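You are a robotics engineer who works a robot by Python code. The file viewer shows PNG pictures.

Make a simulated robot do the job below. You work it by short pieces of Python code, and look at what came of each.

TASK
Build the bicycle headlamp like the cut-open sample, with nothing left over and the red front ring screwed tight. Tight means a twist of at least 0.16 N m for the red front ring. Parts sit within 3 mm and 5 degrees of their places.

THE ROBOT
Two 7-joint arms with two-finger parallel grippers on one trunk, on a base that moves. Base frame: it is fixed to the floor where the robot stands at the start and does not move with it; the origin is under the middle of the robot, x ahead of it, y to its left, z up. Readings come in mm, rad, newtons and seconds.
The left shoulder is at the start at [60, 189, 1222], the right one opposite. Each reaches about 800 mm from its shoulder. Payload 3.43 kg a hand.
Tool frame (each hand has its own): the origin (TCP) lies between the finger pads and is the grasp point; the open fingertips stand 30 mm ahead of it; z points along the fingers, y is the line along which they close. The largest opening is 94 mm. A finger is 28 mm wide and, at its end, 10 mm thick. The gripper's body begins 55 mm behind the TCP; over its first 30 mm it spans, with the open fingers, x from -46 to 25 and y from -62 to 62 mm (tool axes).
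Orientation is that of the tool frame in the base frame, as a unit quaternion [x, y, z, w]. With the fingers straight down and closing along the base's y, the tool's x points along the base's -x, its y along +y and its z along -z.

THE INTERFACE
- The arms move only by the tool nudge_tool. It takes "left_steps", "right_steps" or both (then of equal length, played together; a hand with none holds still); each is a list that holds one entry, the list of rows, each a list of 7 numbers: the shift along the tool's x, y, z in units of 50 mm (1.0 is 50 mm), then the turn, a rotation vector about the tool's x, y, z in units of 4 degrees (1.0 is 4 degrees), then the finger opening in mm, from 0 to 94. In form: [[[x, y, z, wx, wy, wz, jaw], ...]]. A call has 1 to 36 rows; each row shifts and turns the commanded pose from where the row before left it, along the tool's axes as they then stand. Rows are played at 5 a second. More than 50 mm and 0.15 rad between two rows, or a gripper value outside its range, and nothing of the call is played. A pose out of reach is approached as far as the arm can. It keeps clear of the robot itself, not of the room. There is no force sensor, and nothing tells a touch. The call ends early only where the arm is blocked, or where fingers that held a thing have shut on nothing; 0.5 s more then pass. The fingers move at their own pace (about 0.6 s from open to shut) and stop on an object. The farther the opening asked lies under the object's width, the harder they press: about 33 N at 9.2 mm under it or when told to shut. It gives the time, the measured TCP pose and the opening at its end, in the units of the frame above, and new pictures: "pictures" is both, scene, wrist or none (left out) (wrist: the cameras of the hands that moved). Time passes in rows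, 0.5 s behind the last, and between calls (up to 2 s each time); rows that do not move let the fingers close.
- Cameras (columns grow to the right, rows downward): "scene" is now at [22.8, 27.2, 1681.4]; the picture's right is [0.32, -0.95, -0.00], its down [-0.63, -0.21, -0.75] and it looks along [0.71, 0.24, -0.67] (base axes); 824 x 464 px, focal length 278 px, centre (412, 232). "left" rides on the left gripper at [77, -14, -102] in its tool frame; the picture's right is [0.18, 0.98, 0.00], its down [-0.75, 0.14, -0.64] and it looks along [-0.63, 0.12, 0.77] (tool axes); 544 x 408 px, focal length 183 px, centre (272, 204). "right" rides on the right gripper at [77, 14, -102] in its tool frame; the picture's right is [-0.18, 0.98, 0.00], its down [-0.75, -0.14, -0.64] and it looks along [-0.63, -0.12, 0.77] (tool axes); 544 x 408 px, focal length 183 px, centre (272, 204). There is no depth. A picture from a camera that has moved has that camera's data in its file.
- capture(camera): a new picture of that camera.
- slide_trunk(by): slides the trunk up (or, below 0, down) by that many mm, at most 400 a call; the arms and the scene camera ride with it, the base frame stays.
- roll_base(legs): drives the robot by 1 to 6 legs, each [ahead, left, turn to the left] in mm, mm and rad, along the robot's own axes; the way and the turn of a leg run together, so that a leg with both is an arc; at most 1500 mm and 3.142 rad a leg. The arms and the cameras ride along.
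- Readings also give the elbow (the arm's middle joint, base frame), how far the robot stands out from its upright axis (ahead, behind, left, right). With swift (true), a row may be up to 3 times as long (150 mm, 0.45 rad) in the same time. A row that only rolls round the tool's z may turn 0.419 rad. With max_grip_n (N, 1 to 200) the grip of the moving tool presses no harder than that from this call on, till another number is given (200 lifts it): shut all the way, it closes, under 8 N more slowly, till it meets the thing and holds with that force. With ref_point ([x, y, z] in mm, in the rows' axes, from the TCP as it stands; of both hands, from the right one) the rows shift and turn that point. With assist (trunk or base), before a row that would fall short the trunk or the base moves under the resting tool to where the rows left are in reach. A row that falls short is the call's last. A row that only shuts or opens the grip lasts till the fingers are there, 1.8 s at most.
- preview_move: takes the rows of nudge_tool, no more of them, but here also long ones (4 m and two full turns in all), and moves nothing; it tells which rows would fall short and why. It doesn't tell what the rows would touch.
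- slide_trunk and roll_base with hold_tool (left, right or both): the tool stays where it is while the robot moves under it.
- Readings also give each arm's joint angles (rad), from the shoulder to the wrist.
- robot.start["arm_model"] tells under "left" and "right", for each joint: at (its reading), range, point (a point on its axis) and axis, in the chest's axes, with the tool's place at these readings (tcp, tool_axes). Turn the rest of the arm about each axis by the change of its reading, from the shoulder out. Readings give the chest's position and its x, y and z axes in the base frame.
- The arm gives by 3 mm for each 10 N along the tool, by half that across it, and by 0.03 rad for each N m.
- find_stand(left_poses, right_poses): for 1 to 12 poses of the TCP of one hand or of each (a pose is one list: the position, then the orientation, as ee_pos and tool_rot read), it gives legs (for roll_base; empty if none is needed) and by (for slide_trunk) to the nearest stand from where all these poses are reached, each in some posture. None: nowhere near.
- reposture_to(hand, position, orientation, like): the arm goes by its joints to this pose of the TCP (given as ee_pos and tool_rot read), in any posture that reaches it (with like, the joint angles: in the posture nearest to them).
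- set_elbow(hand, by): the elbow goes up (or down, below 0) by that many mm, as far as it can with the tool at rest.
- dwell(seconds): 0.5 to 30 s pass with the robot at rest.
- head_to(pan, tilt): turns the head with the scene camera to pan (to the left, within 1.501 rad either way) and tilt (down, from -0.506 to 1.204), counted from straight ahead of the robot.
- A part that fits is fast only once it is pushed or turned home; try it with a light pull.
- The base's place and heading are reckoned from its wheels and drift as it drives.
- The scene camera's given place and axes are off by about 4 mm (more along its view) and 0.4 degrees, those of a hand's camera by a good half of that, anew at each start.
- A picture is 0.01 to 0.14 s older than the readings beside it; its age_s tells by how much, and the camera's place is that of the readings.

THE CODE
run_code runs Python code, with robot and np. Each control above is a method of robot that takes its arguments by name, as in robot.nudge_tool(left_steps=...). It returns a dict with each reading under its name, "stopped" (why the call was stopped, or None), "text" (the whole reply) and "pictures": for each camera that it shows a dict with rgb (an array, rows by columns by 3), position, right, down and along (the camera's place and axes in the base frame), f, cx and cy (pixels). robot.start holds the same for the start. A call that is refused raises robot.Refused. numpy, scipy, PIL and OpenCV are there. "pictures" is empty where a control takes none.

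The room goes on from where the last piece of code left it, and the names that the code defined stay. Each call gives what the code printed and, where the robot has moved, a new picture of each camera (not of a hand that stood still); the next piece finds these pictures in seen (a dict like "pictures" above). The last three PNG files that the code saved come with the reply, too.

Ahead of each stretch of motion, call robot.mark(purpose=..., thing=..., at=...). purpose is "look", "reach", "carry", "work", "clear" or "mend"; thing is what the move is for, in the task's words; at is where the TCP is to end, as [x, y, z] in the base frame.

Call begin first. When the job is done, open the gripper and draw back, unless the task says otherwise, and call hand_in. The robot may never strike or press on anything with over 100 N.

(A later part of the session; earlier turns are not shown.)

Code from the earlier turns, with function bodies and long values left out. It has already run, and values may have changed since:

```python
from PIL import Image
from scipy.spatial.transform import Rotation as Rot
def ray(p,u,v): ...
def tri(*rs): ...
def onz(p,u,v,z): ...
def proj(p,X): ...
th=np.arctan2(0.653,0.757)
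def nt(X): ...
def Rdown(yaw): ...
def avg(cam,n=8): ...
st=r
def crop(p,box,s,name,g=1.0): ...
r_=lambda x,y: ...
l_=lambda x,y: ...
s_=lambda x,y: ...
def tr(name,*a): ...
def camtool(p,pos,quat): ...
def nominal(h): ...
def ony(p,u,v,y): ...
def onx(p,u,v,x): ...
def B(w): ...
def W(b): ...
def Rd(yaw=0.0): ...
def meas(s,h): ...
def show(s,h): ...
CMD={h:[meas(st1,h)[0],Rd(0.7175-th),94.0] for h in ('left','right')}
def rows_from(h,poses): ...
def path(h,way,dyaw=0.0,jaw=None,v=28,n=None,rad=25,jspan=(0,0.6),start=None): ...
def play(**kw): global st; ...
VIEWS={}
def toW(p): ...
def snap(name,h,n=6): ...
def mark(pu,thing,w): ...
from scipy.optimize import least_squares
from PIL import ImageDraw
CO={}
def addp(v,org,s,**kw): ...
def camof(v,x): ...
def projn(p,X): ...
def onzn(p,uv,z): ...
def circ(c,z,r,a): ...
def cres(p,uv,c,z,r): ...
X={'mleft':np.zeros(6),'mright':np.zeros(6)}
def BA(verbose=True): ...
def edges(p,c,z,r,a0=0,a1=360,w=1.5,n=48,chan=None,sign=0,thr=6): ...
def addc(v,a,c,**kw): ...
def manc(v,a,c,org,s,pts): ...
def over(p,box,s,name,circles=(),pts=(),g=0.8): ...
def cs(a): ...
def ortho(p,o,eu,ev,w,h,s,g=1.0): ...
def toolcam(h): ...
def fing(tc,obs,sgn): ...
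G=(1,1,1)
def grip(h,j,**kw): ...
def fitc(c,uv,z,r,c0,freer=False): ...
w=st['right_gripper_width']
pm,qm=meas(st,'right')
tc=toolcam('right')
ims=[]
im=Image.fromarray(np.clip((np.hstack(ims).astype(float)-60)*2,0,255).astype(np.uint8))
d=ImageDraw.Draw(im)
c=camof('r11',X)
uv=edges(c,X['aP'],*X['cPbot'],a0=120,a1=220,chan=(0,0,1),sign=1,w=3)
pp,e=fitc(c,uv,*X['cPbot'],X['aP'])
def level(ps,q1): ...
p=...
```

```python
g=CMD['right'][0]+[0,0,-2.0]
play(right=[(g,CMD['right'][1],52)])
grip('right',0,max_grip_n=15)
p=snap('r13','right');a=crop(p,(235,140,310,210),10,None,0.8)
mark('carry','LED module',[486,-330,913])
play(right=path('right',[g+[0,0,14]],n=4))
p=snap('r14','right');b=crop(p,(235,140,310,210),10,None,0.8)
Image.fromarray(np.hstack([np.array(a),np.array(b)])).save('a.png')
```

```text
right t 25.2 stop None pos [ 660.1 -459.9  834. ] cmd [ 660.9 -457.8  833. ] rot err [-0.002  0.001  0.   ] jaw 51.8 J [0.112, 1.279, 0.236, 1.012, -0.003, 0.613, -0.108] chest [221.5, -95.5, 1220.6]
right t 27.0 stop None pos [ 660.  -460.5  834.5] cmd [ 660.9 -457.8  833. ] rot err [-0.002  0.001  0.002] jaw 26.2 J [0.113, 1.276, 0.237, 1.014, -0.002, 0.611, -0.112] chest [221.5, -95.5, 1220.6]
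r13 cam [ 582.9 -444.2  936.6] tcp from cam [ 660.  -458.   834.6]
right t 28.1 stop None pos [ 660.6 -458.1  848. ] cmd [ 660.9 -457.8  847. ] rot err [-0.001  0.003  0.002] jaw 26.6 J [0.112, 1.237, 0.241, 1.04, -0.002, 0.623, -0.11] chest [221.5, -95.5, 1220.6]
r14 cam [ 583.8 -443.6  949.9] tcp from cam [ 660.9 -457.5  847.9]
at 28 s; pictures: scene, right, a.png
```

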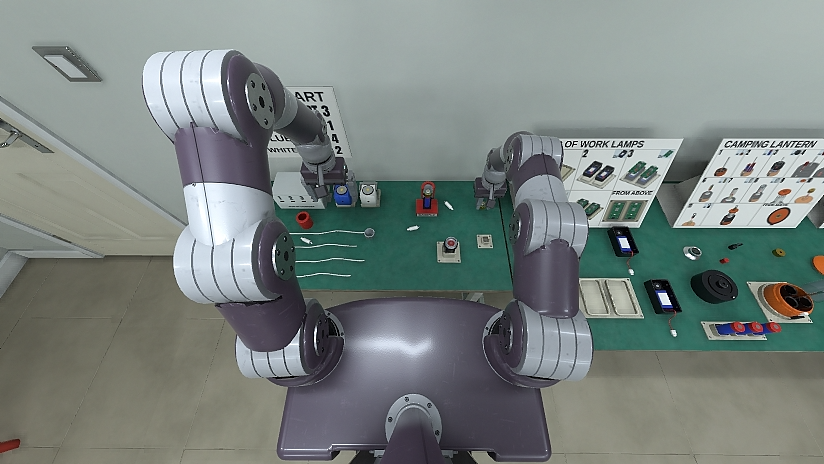

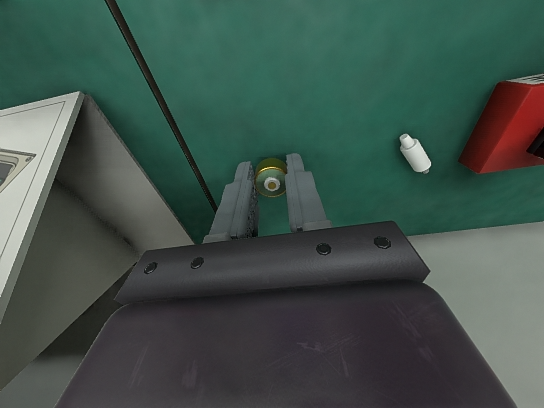

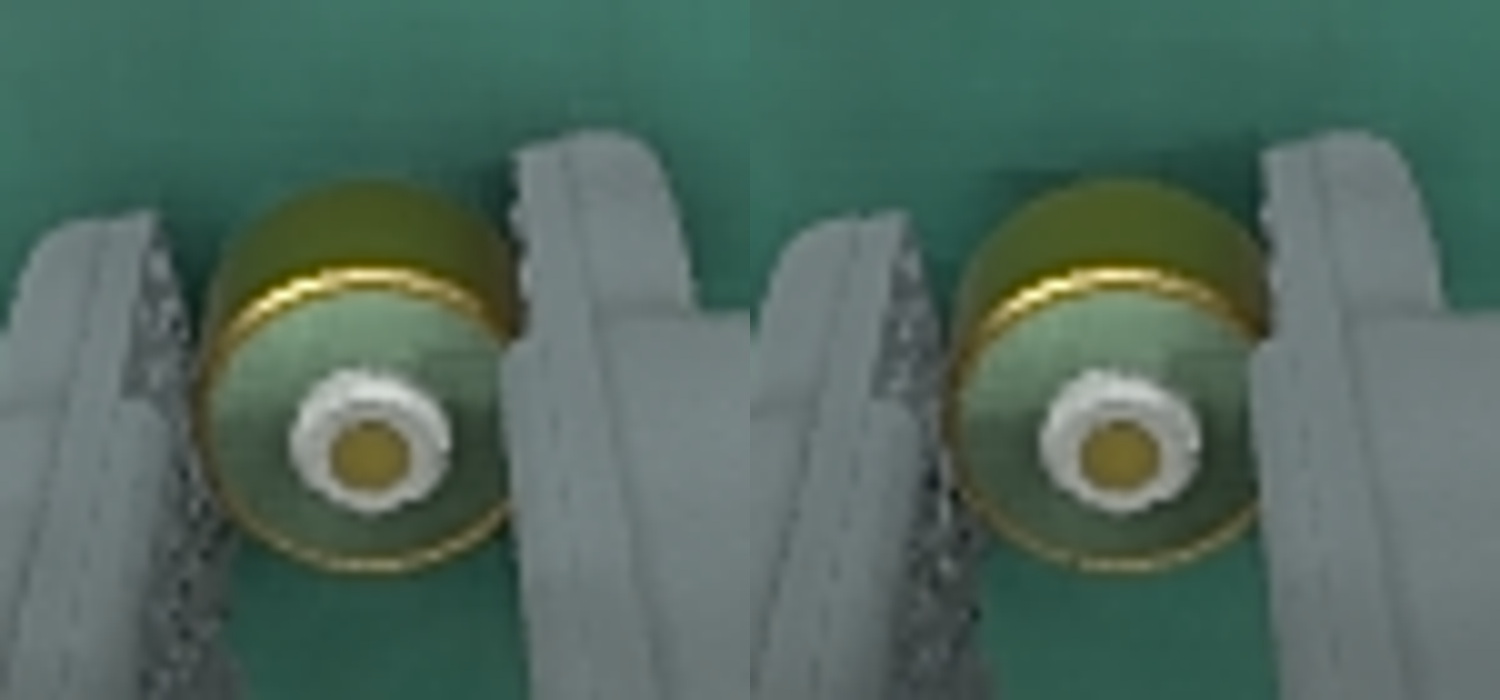

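```python
g=CMD['right'][0]
tgt=np.array([486.6,-330.6,925])
play(right=path('right',[g+[0,0,30],[g[0]-40,g[1]+30,942],tgt+[0,0,19],tgt],v=28,rad=50))
p=snap('r15','right');X['vr15']=np.zeros(6)
over(camof('r15',X),(200,90,340,230),8,'b.png',[(X['aH'],*X['cHout'])],[X['p'+k] for k in ('hNL','hNR','hFL')])
```

```text
right t 31.7 stop None pos [ 486.1 -330.3  925.3] cmd [ 486.6 -330.6  925. ] rot err [-0.001  0.003  0.002] jaw 26.6 J [-0.222, 0.565, 0.572, 1.813, -0.007, 0.19, 0.229] chest [220.6, -95.0, 1221.3]
r15 cam [ 409.2 -316.1 1027.6] tcp from cam [ 486.2 -330.   925.6]
at 32 s; pictures: scene, right, b.png
```

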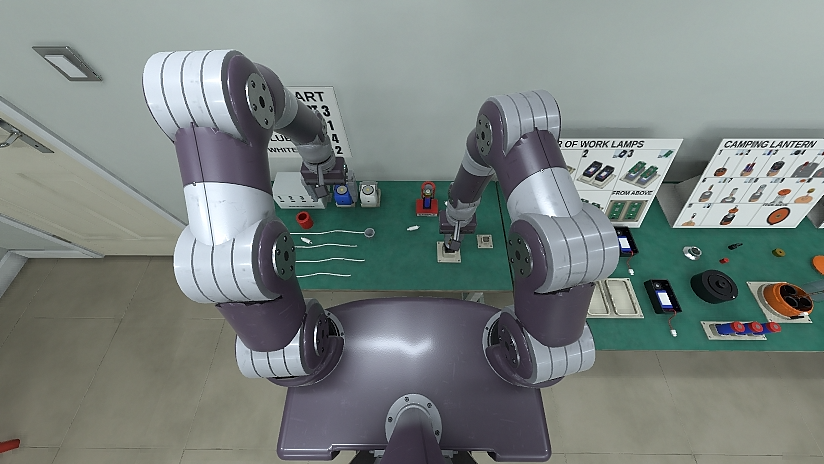

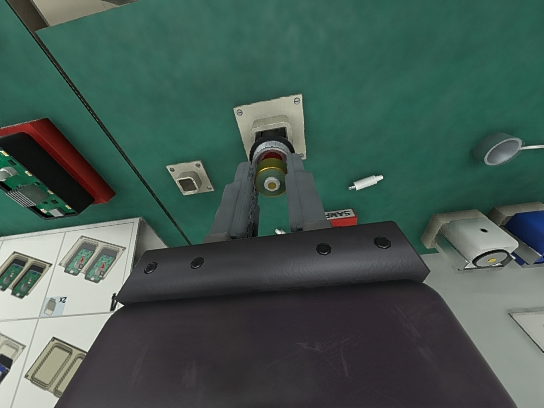

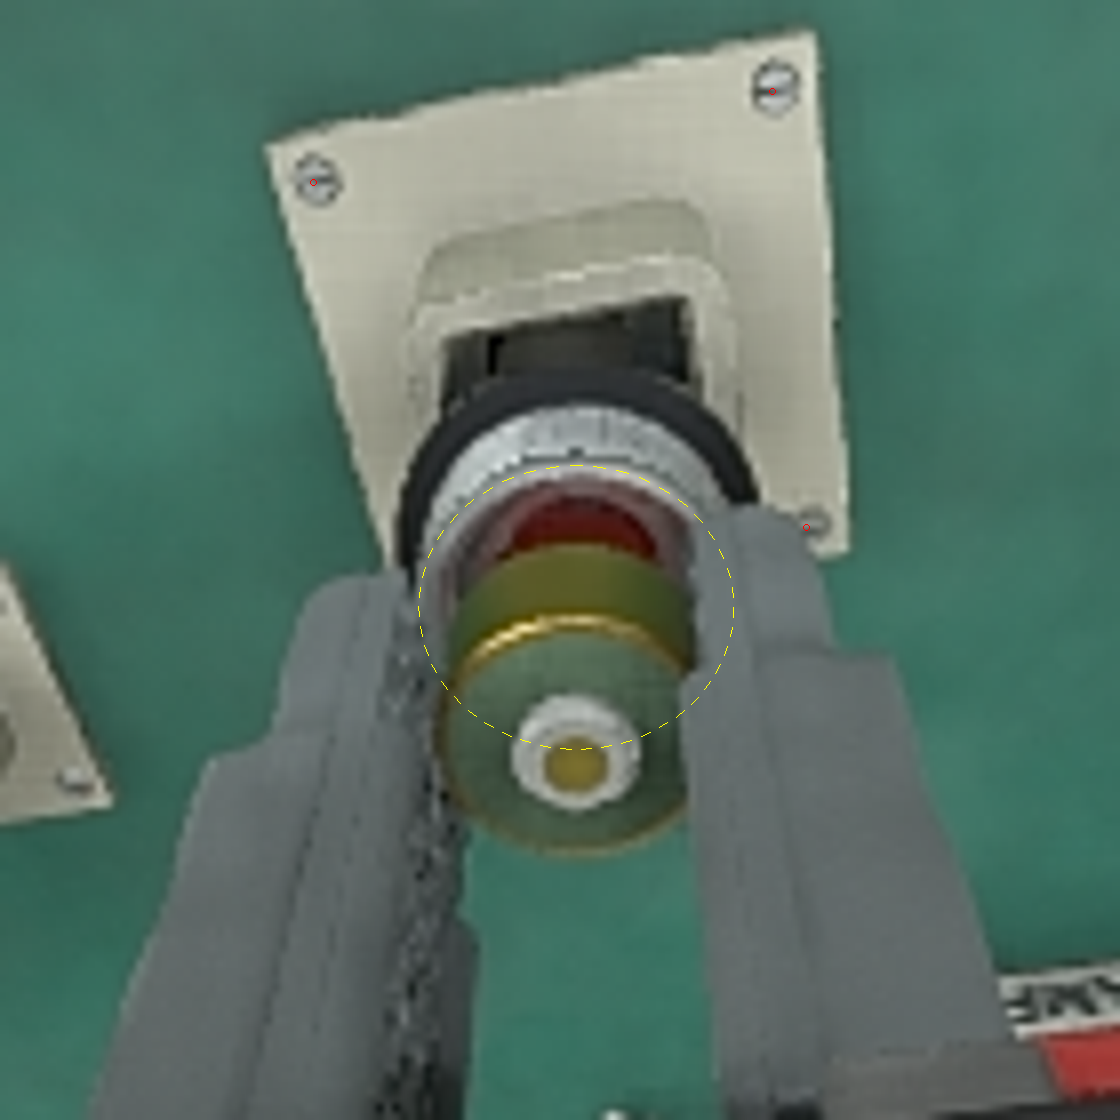

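```python
def resect(v,pts={},circs=(),sp=1.5):
    def f(d):
        c=camof(v,{**X,'v'+v:d});r=[d[:3]/np.array([sp,sp,0.5]),d[3:]/1.2]
        for k,uv in pts.items(): r.append((projn(c,X['p'+k])-uv)/0.25)
        for uv,a,zr in circs: r.append(cres(c,uv,a,*zr)/0.2*np.sqrt(6/len(uv)))
        return np.concatenate(r)
    s=least_squares(f,np.zeros(6),loss='soft_l1',f_scale=2);X['v'+v]=s.x;c=camof(v,X);print(v,'tcp',c['tcp'].round(2),'d',s.x.round(1),'cost',round(s.cost,1));return c
def uvs(org,s,**kw): return {k:np.array(org)+np.array(q)/s for k,q in kw.items()}
c=resect('r15',uvs((200,90),8,hNR=(318,180),hNL=(775,88),hFL=(810,525),kNL=(815,30),kNR=(263,146),kFL=(852,552),cFL=(74,779)))
dz=c['tcp'][2]-834.4
print('led',onz(c,200+576/8,90+765/8,X['pled'][2]+dz),'H',X['aH'])
uv=edges(c,X['aH'],X['cPtop'][0]+dz,13.75,a0=120,a1=220,chan=(1,0,0),sign=-1);uv2=edges(c,X['aH'],X['cPtop'][0]+dz,13.75,a0=-70,a1=30,chan=(1,0,0),sign=-1)
print('top',fitc(c,np.vstack([uv,uv2]),X['cPtop'][0]+dz,13.75,X['aH'],True))
uv=edges(c,X['aH'],X['cPbot'][0]+dz,13.8,a0=140,a1=200,chan=(0,1,0),sign=-1);print('bot',X['cPbot'][0]+dz,fitc(c,uv,X['cPbot'][0]+dz,13.8,X['aH']))
```

```text
r15 tcp [ 486.24 -330.63  925.79] d [ 0.1 -0.5  0.3 -0.3 -0.3 -0.8] cost 8.0
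led [ 485.762 -330.387  913.318] H [ 486.012 -330.027]
top (array([ 486.254, -330.702,   14.025]), np.float64(0.4019052884013772))
bot 895.6514933154764 (array([ 485.458, -330.448]), np.float64(0.10393727180309709))
at 32 s; pictures: none, as the robot has not moved
```

```python
g=CMD['right'][0]+[0.3,0.45,0]
play(right=path('right',[g-[0,0,4],[g[0],g[1],911.9]],n=5,rad=2))
p=snap('r16','right');a=crop(p,(220,90,320,210),8,None,0.8)
mark('clear','LED module',[486,-330,940])
grip('right',50)
p=snap('r17','right');b=crop(p,(220,90,320,210),8,None,0.8)
Image.fromarray(np.hstack([np.array(b),np.array(a)])).save('a.png')
```

```text
right t 33.1 stop None pos [ 485.8 -330.   913.5] cmd [ 486.9 -330.2  911.9] rot err [-0.001  0.003  0.002] jaw 26.6 J [-0.223, 0.602, 0.585, 1.789, -0.007, 0.168, 0.229] chest [220.5, -95.0, 1221.3]
r16 cam [ 409.3 -316.5 1015.1] tcp from cam [ 486.3 -330.3  913.1]
right t 33.7 stop None pos [ 486.6 -330.3  913.5] cmd [ 486.9 -330.2  911.9] rot err [-0.001  0.003 -0.003] jaw 50.2 J [-0.223, 0.604, 0.581, 1.785, -0.007, 0.173, 0.23] chest [220.5, -95.0, 1221.4]
r17 cam [ 410.4 -314.8 1015.2] tcp from cam [ 487.5 -328.7  913.2]
at 34 s; pictures: scene, right, a.png
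```

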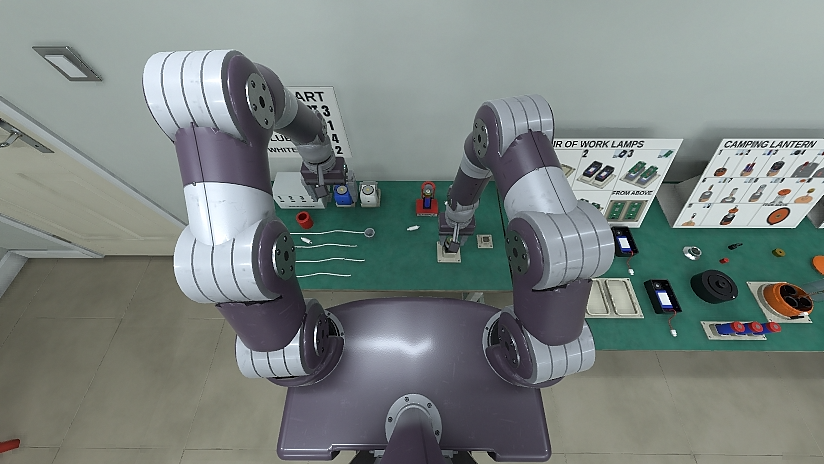

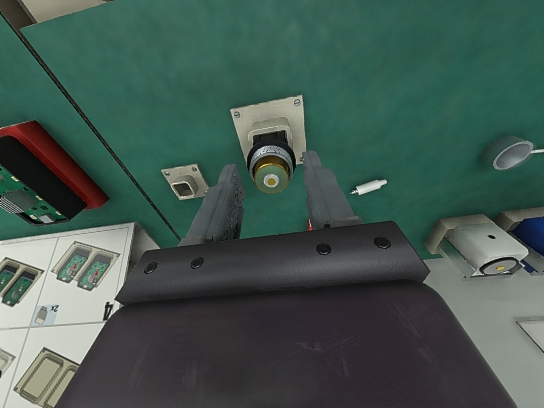

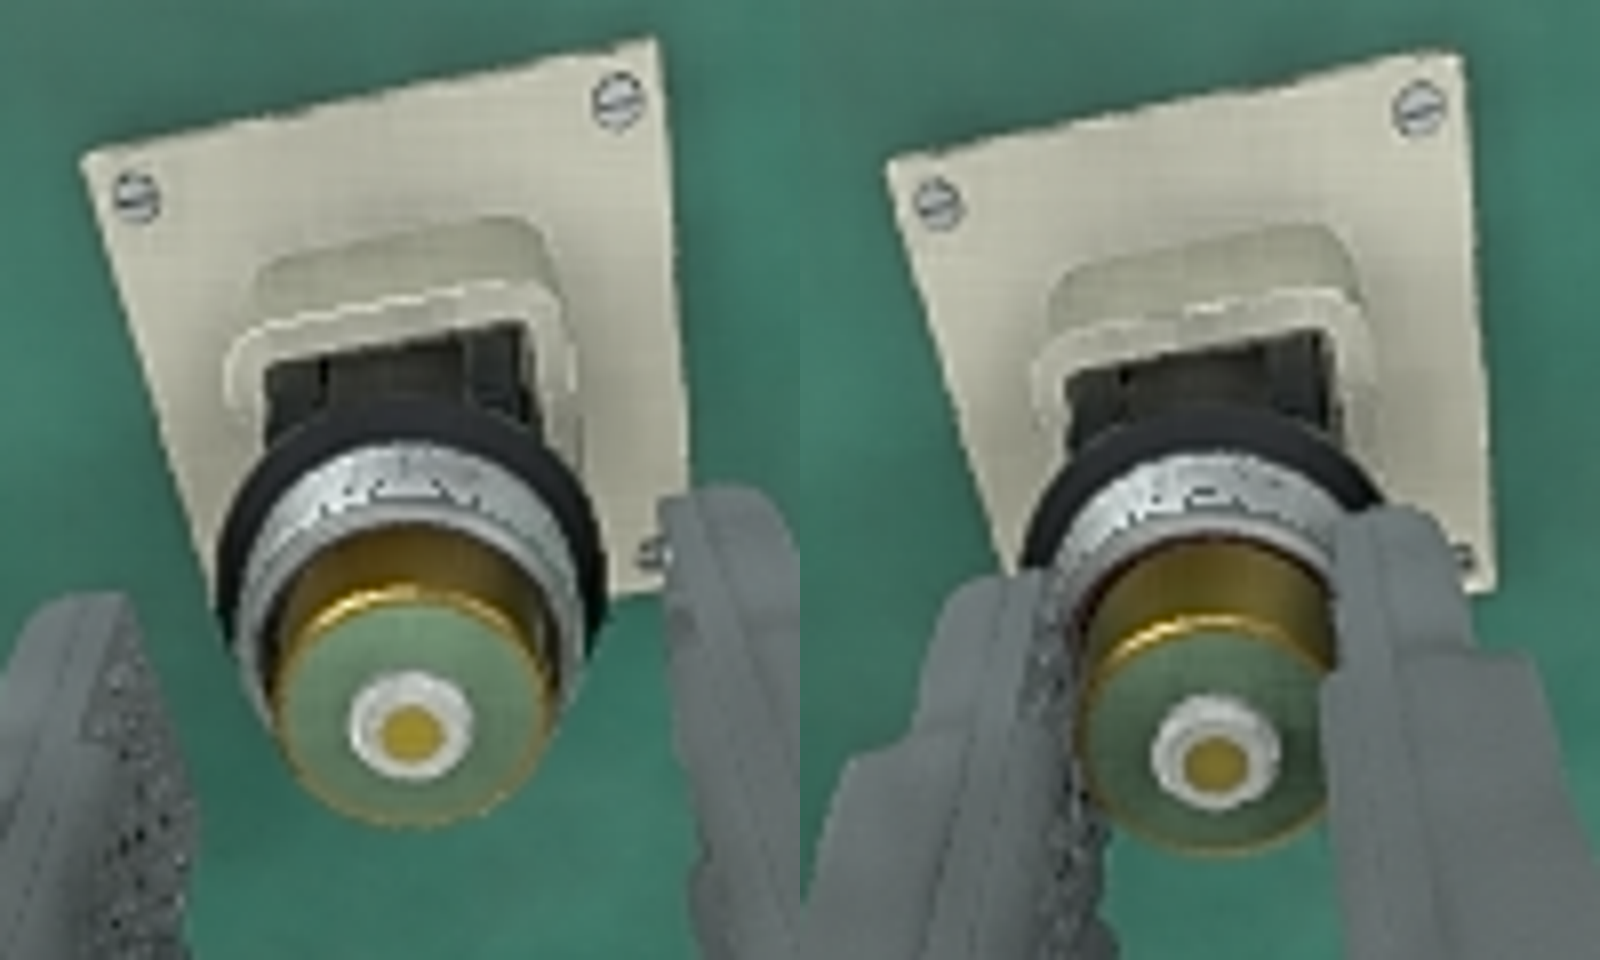

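```python
X['vr17']=np.zeros(6)
c=resect('r17',uvs((220,90),8,hNR=(137,198),hNL=(618,100),kNL=(657,38),kNR=(80,157)))
for z in (894,895,896,897): print(onz(c,220+411/8,90+734/8,z))
x,e=tri(ray(camof('l1',X),220+417/24,88+432/24),ray(camof('r1',X),420+462/12,130+433/12));print(x,e)
X['aR']=x[:2];X['cRtop']=np.array([x[2],17.])
ims=[over(camof(v,X),b,10,None,cs('R')+[(X['aR'],803,17)]) for v,b in (('r15',(465,122,535,177)),('r5',(430,108,500,163)))]
Image.fromarray(np.hstack([np.array(i) for i in ims])).save('a.png')
g=CMD['right'][0]
park=np.array([365,-525,918.])
psR=path('right',[g+[0,0,40],park+[20,30,25],park],dyaw=np.radians(5),v=32,rad=25)
print(robot.preview_move(right_steps=[rows_from('right',psR)])['text'])
pre=np.r_[X['aR'],876.]
psL=path('left',[pre+[0,0,60],pre],dyaw=np.radians(-55),jaw=60,v=30,rad=40)
print(robot.preview_move(left_steps=[rows_from('left',psL)])['text'],len(psR),len(psL),meas(st,'left')[0],CMD['left'][0])
```

```text
r17 tcp [ 487.33 -329.72  913.52] d [ 0.3 -0.1  0.2  0.   0.  -0.1] cost 1.1
[ 487.827 -330.19   894.   ]
[ 487.193 -330.067  895.   ]
[ 486.559 -329.945  896.   ]
[ 485.926 -329.822  897.   ]
[547.403 -62.709 820.339] [0.5, 0.5]
every row is in reach
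every row is in reach 13 11 [ 542.176   -3.615 1064.7  ] [ 541.461   -3.526 1064.9  ]
at 34 s; pictures: scene, a.png
```

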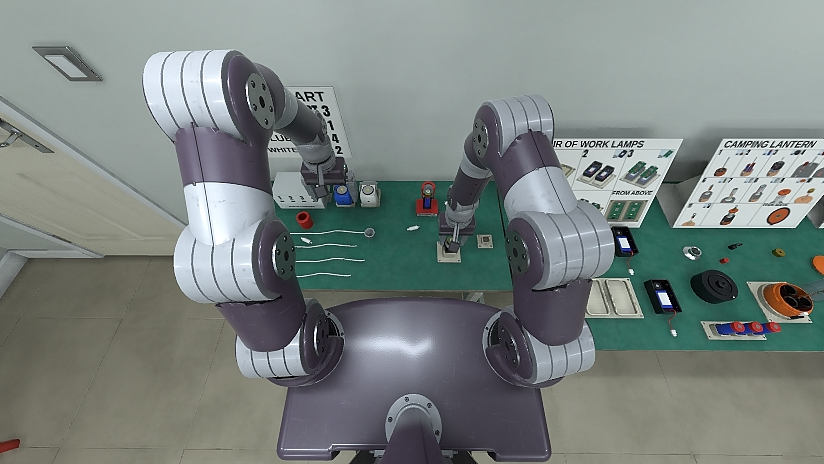

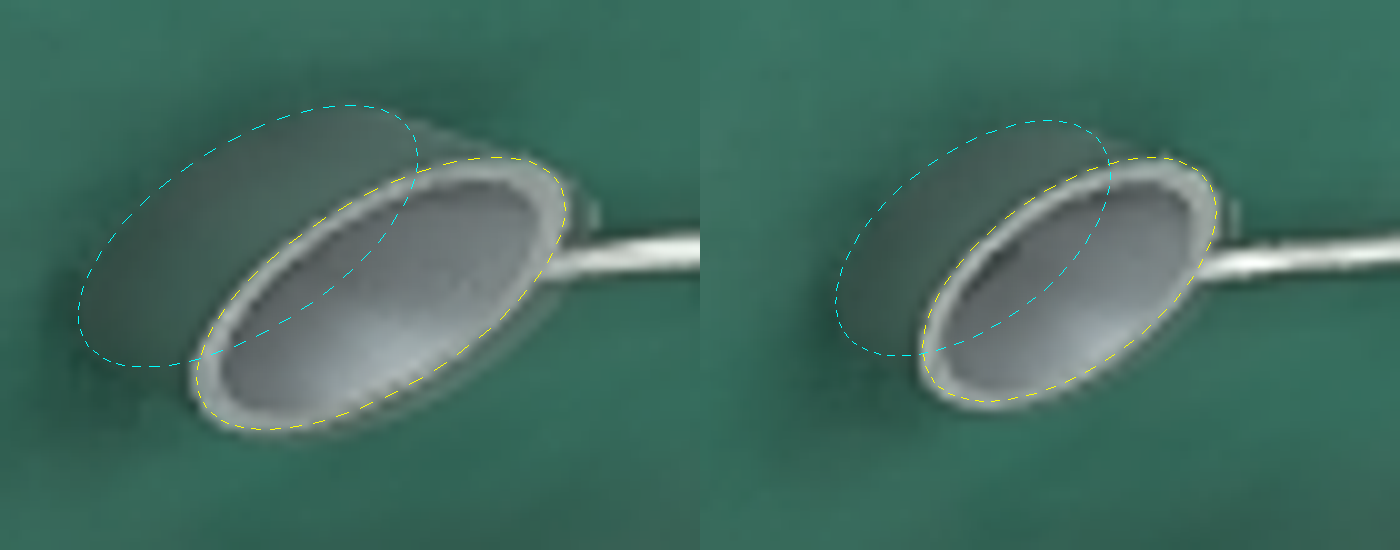

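```python
mark('clear','LED module',park)
play(right=psR)
mark('reach','reflector',np.r_[X['aR'],836])
play(left=psL)
p=snap('r18','right');X['vr18']=np.zeros(6)
over(camof('r18',X),(390,170,530,310),8,'a.png',[(X['aH'],*X['cHout'])],[X['p'+k] for k in ('hNL','hNR','hFL','hFR')])
p=snap('l3','left');X['vl3']=np.zeros(6)
over(camof('l3',X),(200,100,350,240),7,'b.png',cs('R')+[(X['aR'],803,17)])
```

```text
right t 36.7 stop None pos [ 365.4 -525.8  918.9] cmd [ 365. -525.  918.] rot err [-0.001  0.003 -0.005] jaw 50.2 J [0.546, 0.501, 0.634, 2.142, 0.002, -0.134, -0.63] chest [221.7, -97.4, 1221.8]
left t 39.8 stop None pos [548.4 -64.8 877.5] cmd [547.4 -62.7 876. ] rot err [ 0.001 -0.002  0.002] jaw 60.0 J [-0.099, 0.841, 0.471, 1.564, -0.014, 0.264, -0.845] chest [222.1, -97.3, 1221.8]
r18 cam [ 286.4 -517.9 1020.9] tcp from cam [ 364.4 -525.   918.9]
l3 cam [491.3  -9.4 979.5] tcp from cam [547.5 -63.9 877.5]
at 40 s; pictures: scene, right, left, a.png, b.png
```

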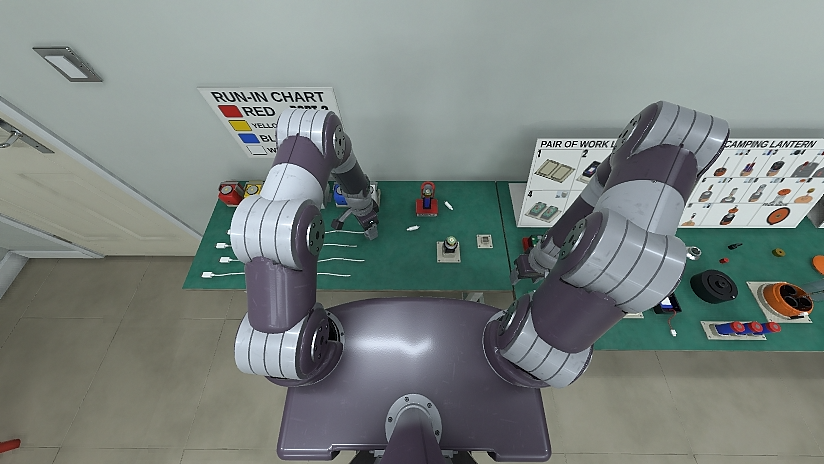

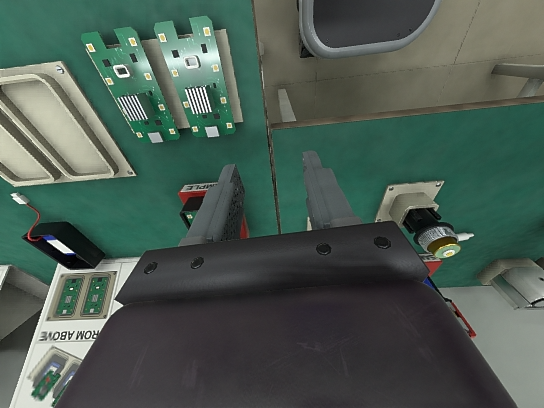

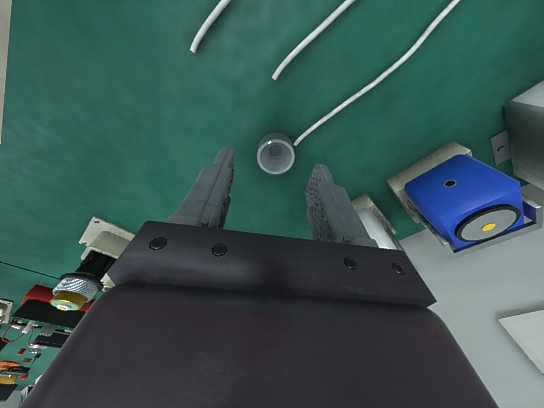

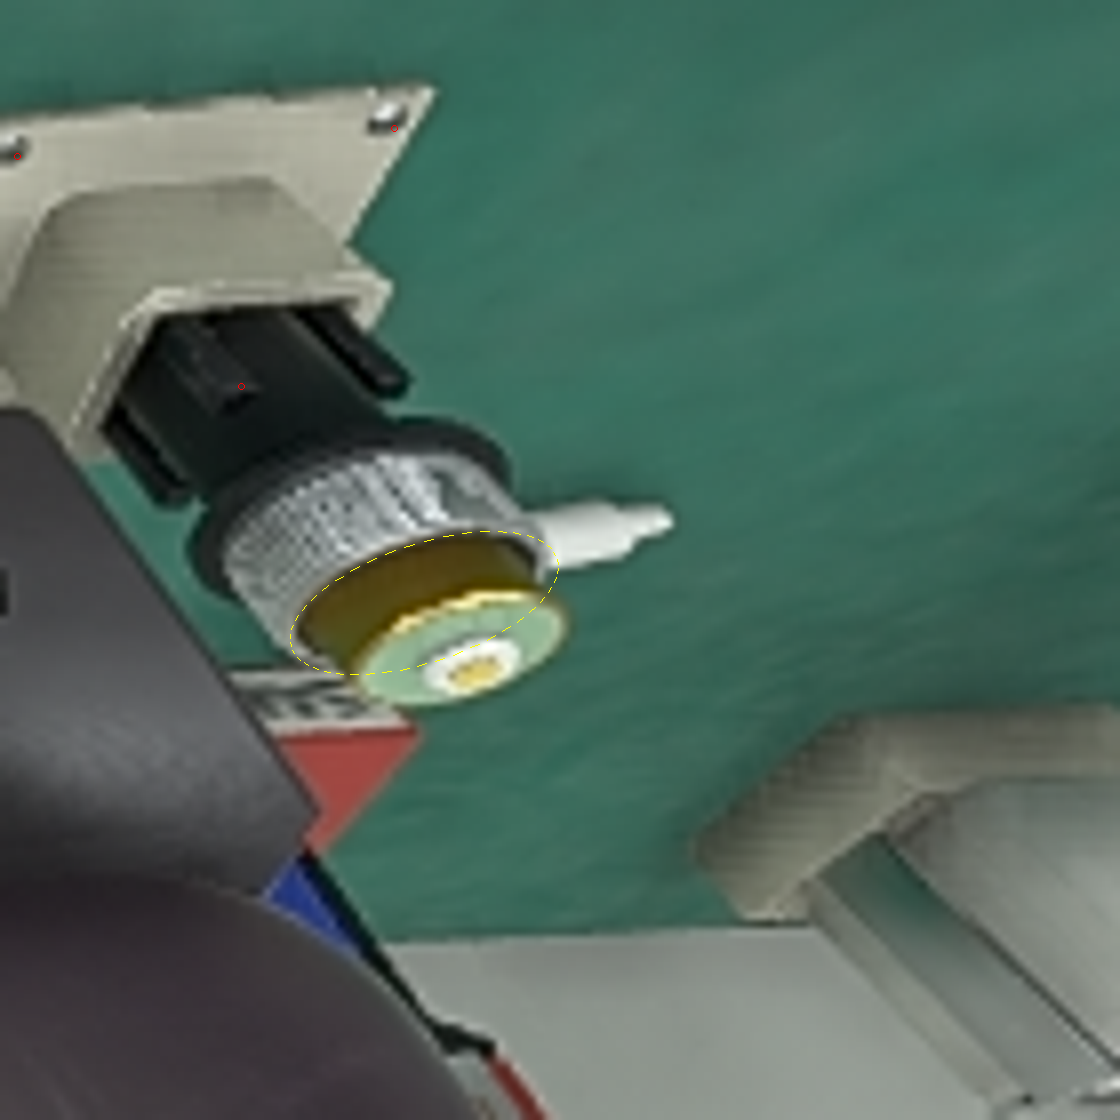

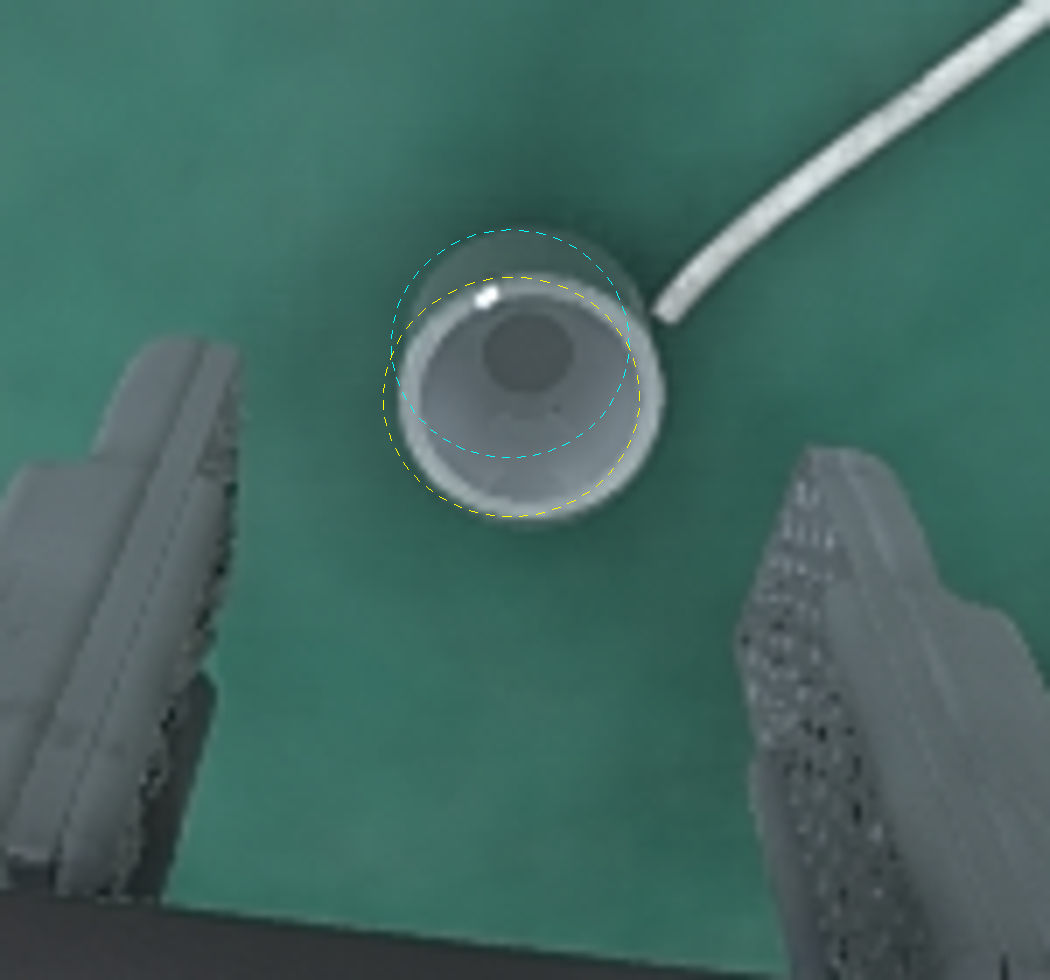

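```python
p=VIEWS['l3'];c=camof('l3',X)
over(c,(30,200,150,320),8,'a.png',[(X['aH'],*X['cHout'])],[X['p'+k] for k in ('hNL','hNR','hFL','kNL','kNR')])
crop(p,(180,30,510,250),4,'b.png',0.8)
crop(VIEWS['l1'],(220,20,320,220),6,'c.png',0.8)
```

```text
at 40 s; pictures: a.png, b.png, c.png
```

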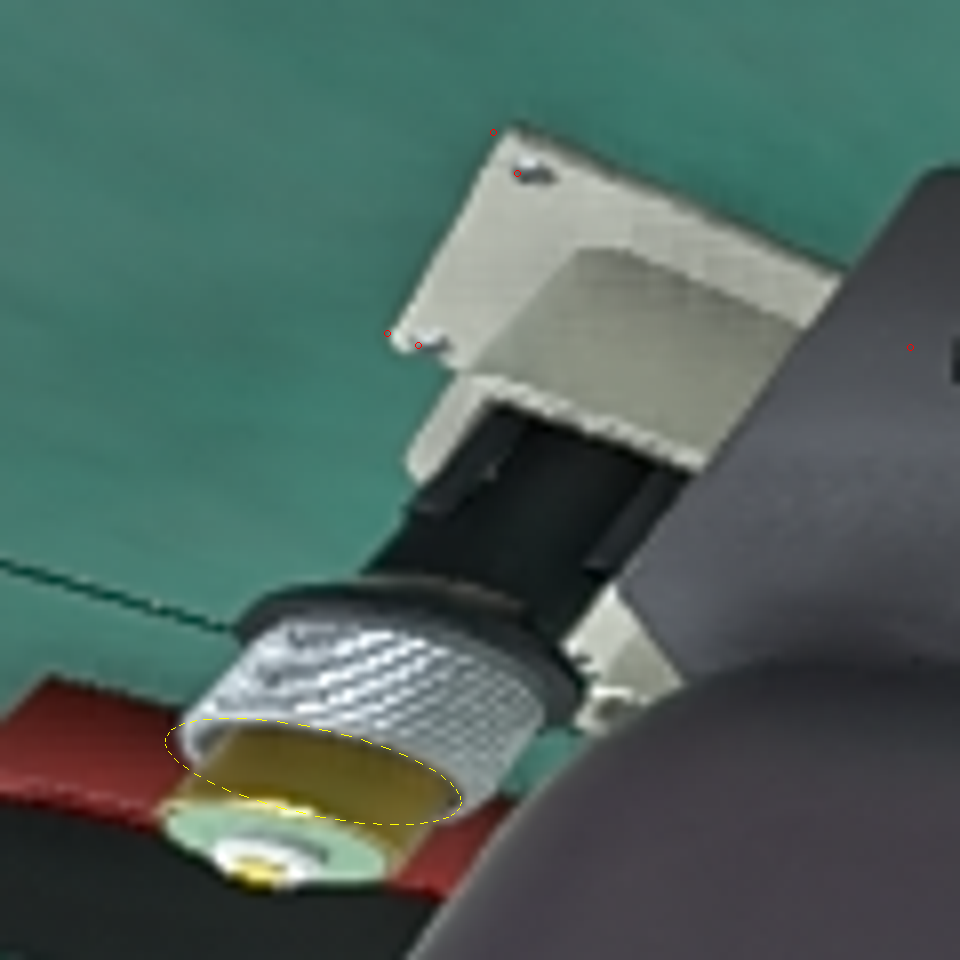

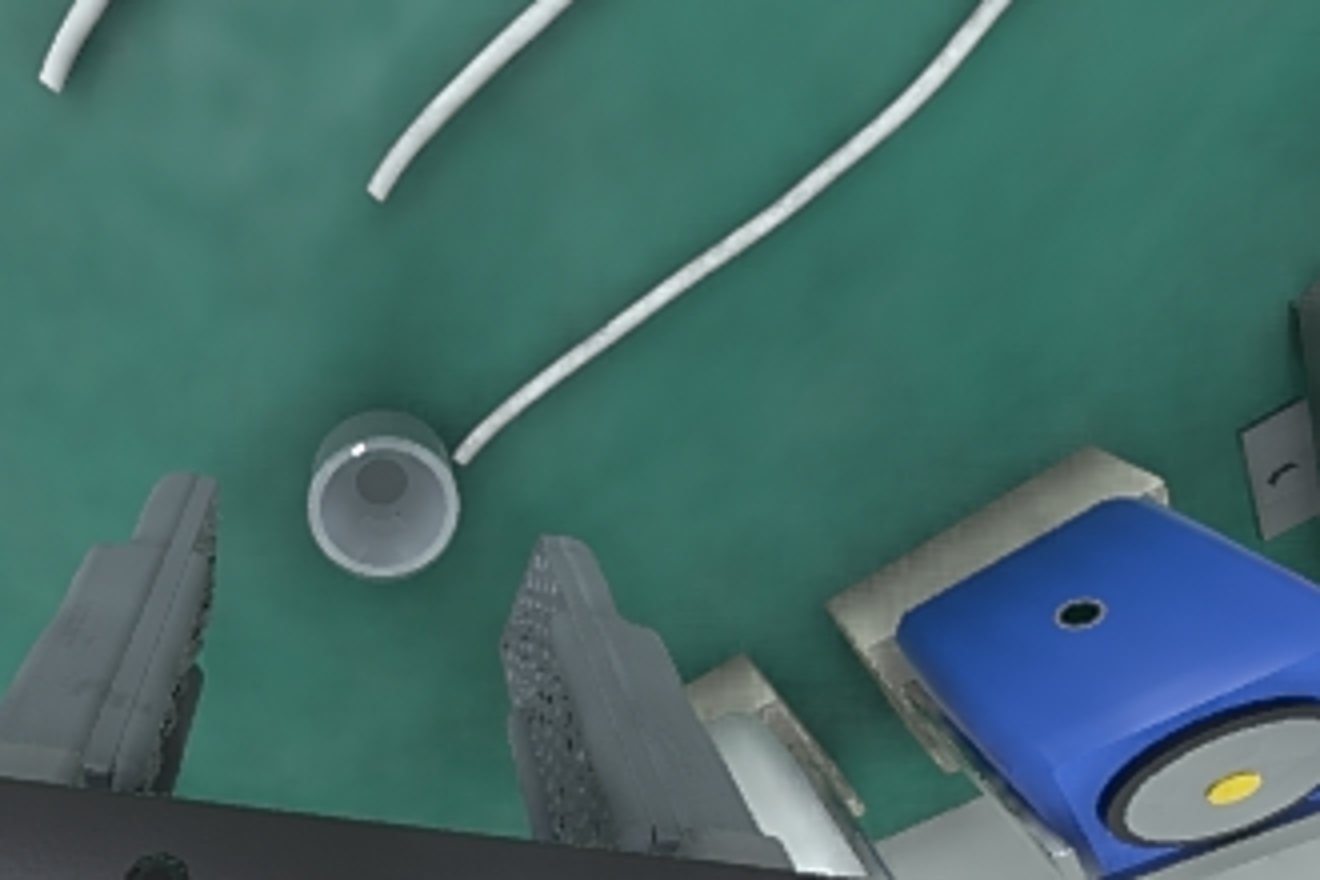

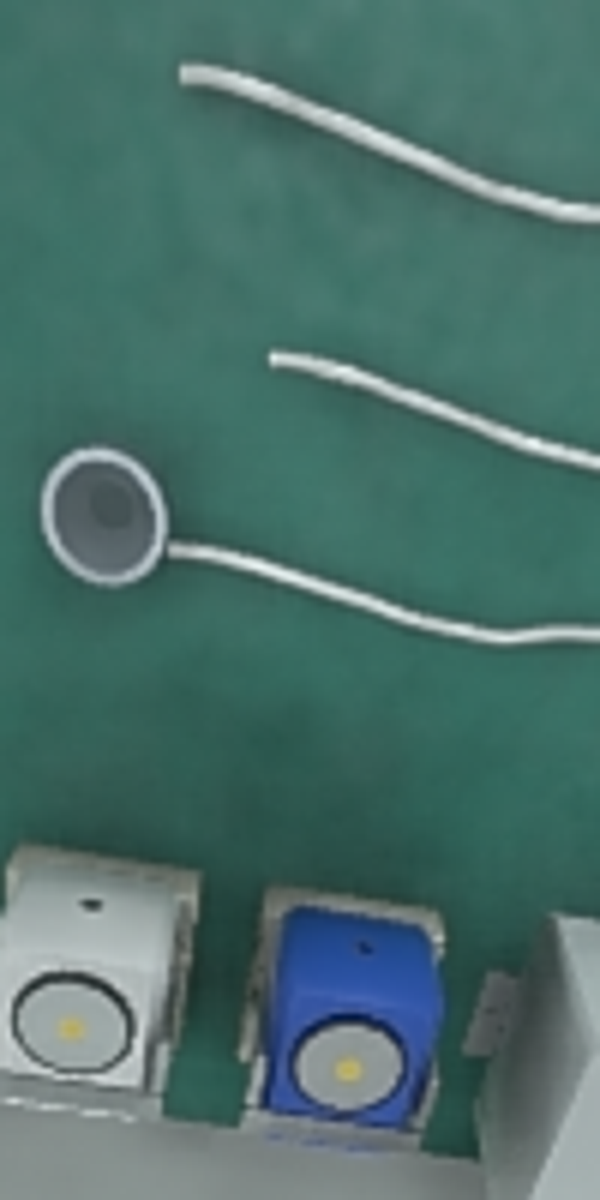

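```python
addp('l3',(180,30),4,e3=(49,87),e2=(373,196),e1=(457,462),bled=(1234,789),bport=(1080,613))
addp('l1',(220,20),6,e3=(180,75),e2=(269,358),e1=(167,549),bled=(348,1070),bport=(365,947))
addp('l3',(30,200),8,hNL=(533,173),hNR=(433,345),led2=(261,874))
addp('r18',(390,170),8,hNL=(386,119),hNR=(8,150),kNL=(438,85),led2=(474,671))
addp('r17',(220,90),8,hNR=(137,198),hNL=(618,100),kNL=(657,38),kNR=(80,157),led2=(411,734))
BA(False)
X['cRin']=np.array([821,15.]);X['cRhole']=np.array([804,6.5]);X['cRtop']=np.array([821,17.5])
for it in range(2):
    for v in ('l3','l1'):
        addc(v,'R','in',chan=G,sign=1,w=2);addc(v,'R','top',chan=G,sign=-1,w=2)
    addc('r5','R','in',chan=G,sign=1,w=2);addc('r5','R','top',chan=G,sign=-1,w=2)
    addc('l3','R','hole',chan=G,sign=1,w=2,thr=3)
    BA(it==1)
print('led2',X['pled2'],'cable end',X['pe1'],X['pe2'],X['pe3'])
tl=toolcam('left')
ra=fing(tl,[((80+521/4,130+61/4),93.9),((200+240/7,100+346/7),60)],-1);rb=fing(tl,[((80+1021/4,130+150/4),93.9),((200+807/7,100+447/7),60)],1)
print(tri(*ra),tri(*rb))
print([onz(tl,*uv,28) for uv in ((200+240/7,100+346/7),(200+807/7,100+447/7),(200+735/7,100+640/7))])
over(camof('l3',X),(245,125,305,185),16,'b.png',cs('R'))
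```

```text
circ r1 C top 4 0.26
  circ r8 P top 48 0.32
  circ r1 C top 4 0.26
  circ r8 P top 48 0.32
  circ r5 R in 42 0.63
  circ l3 R hole 43 0.89
  circ r1 C top 4 0.26
  circ r8 P top 48 0.32
  circ r5 R in 48 0.47
  circ l3 R hole 45 0.68
mleft [-2.16 -1.02  1.25 -3.64 -0.81  3.  ]
mright [-1.12  0.23 -0.76  0.95 -0.95 -2.05]
vl1 tcp [ 542.5   -2.9 1065.6] -cmd [1.  0.6 0.7] rot [-0.7  0.9  0.3]
vl3 tcp [547.8 -64.2 877.5] -cmd [ 0.4 -1.5  1.5] rot [ 2.7 -2.3  1.6]
vr1 tcp [ 420.9 -363.2  999. ] -cmd [-0.1  0.2 -0.6] rot [-0.2  0.2 -0.5]
vr11 tcp [ 643.1 -448.1  906. ] -cmd [-0.  -0.3  0.1] rot [-0.3 -0.1  0.6]
vr17 tcp [ 487.1 -329.7  913.7] -cmd [0.2 0.5 1.8] rot [-2.1  1.8 -1. ]
vr18 tcp [ 365.3 -525.3  919.4] -cmd [ 0.3 -0.3  1.4] rot [-0.5  0.9 -6.2]
vr2 tcp [ 522.6 -452.8  924.9] -cmd [-1.4  0.2  0.9] rot [1.  2.2 1.7]
vr3 tcp [ 527.3 -454.2  886. ] -cmd [-1.3  0.3  0.7] rot [-0.6  3.3  1. ]
vr5 tcp [ 486.9 -329.5  976.6] -cmd [-1.1  0.9  0.6] rot [-0.7  3.6  1.8]
vr7 tcp [ 486.2 -329.9  915.1] -cmd [-1.2  0.8  0.8] rot [-1.9  4.9  0.9]
vr8 tcp [ 659.6 -459.7  867.9] -cmd [-1.5  0.5 -0.1] rot [-0.2  6.4  2.5]
vr9 tcp [ 659.6 -460.2  839.2] -cmd [-1.3  0.6  0.1] rot [0.  5.2 1.8]
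aC [ 527.66 -454.76]
aH [ 487.35 -330.01]
aP [ 661.01 -459.93]
aR [549.54 -62.05]
cCtop [869.69   9.15]
cHfl [866.71  21.87]
cHout [883.31  17.35]
cPbot [804.05  13.81]
cPtop [817.72  13.78]
cRhole [800.66   7.27]
cRin [820.35  14.72]
cRtop [820.48  17.45]
led2 [ 487.818 -330.009  896.216] cable end [557.29  -44.657 807.581] [505.519 -22.718 801.035] [453.212 -52.469 808.55 ]
(array([16.48 , -1.802, 25.806]), [0.0, 0.0]) (array([13.236,  1.577, 31.477]), [0.1, 0.1])
[array([ 15.44 , -32.089,  28.   ]), array([14.956, 30.331, 28.   ]), array([-11.881,  30.256,  28.   ])]
at 40 s; pictures: b.png
```

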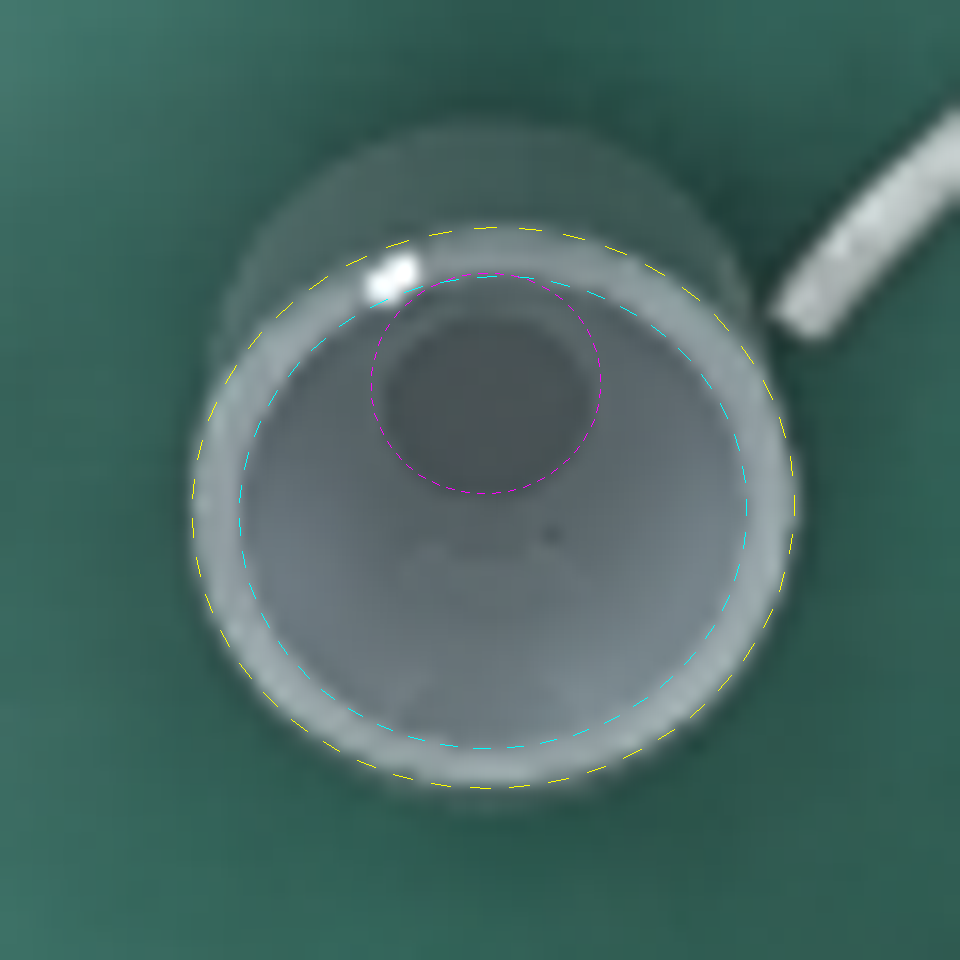

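```python
del CO[('l3','R','hole')],CO[('r5','R','in')]
c=camof('l3',X);off=c['tcp']-CMD['left'][0]
g=np.r_[X['aR'],835.0]-off
play(left=path('left',[g+[0,0,22],g],dyaw=np.radians(-23),v=12,rad=10))
p=snap('l4','left');X['vl4']=np.zeros(6)
c=camof('l4',X)
uv=edges(c,X['aR'],*X['cRtop'],chan=G,sign=-1,w=3);print(fitc(c,uv,*X['cRtop'],X['aR'],True),c['tcp'])
over(c,(200,100,350,240),7,'a.png',[(X['aR'],*X['cRtop'])])
```

```text
left t 41.6 stop None pos [547.8 -60.9 833.8] cmd [549.2 -60.5 833.5] rot err [ 0.001  0.005 -0.003] jaw 60.0 J [-0.091, 0.974, 0.476, 1.461, 0.0, 0.234, -1.272] chest [222.1, -97.2, 1221.8]
l4 cam [520.2  11.4 936.1] tcp from cam [550.6 -60.8 834.1]
(array([548.698, -59.954,  17.287]), np.float64(0.28739631462271403)) [548.82  -60.951 833.891]
at 42 s; pictures: scene, left, a.png
```

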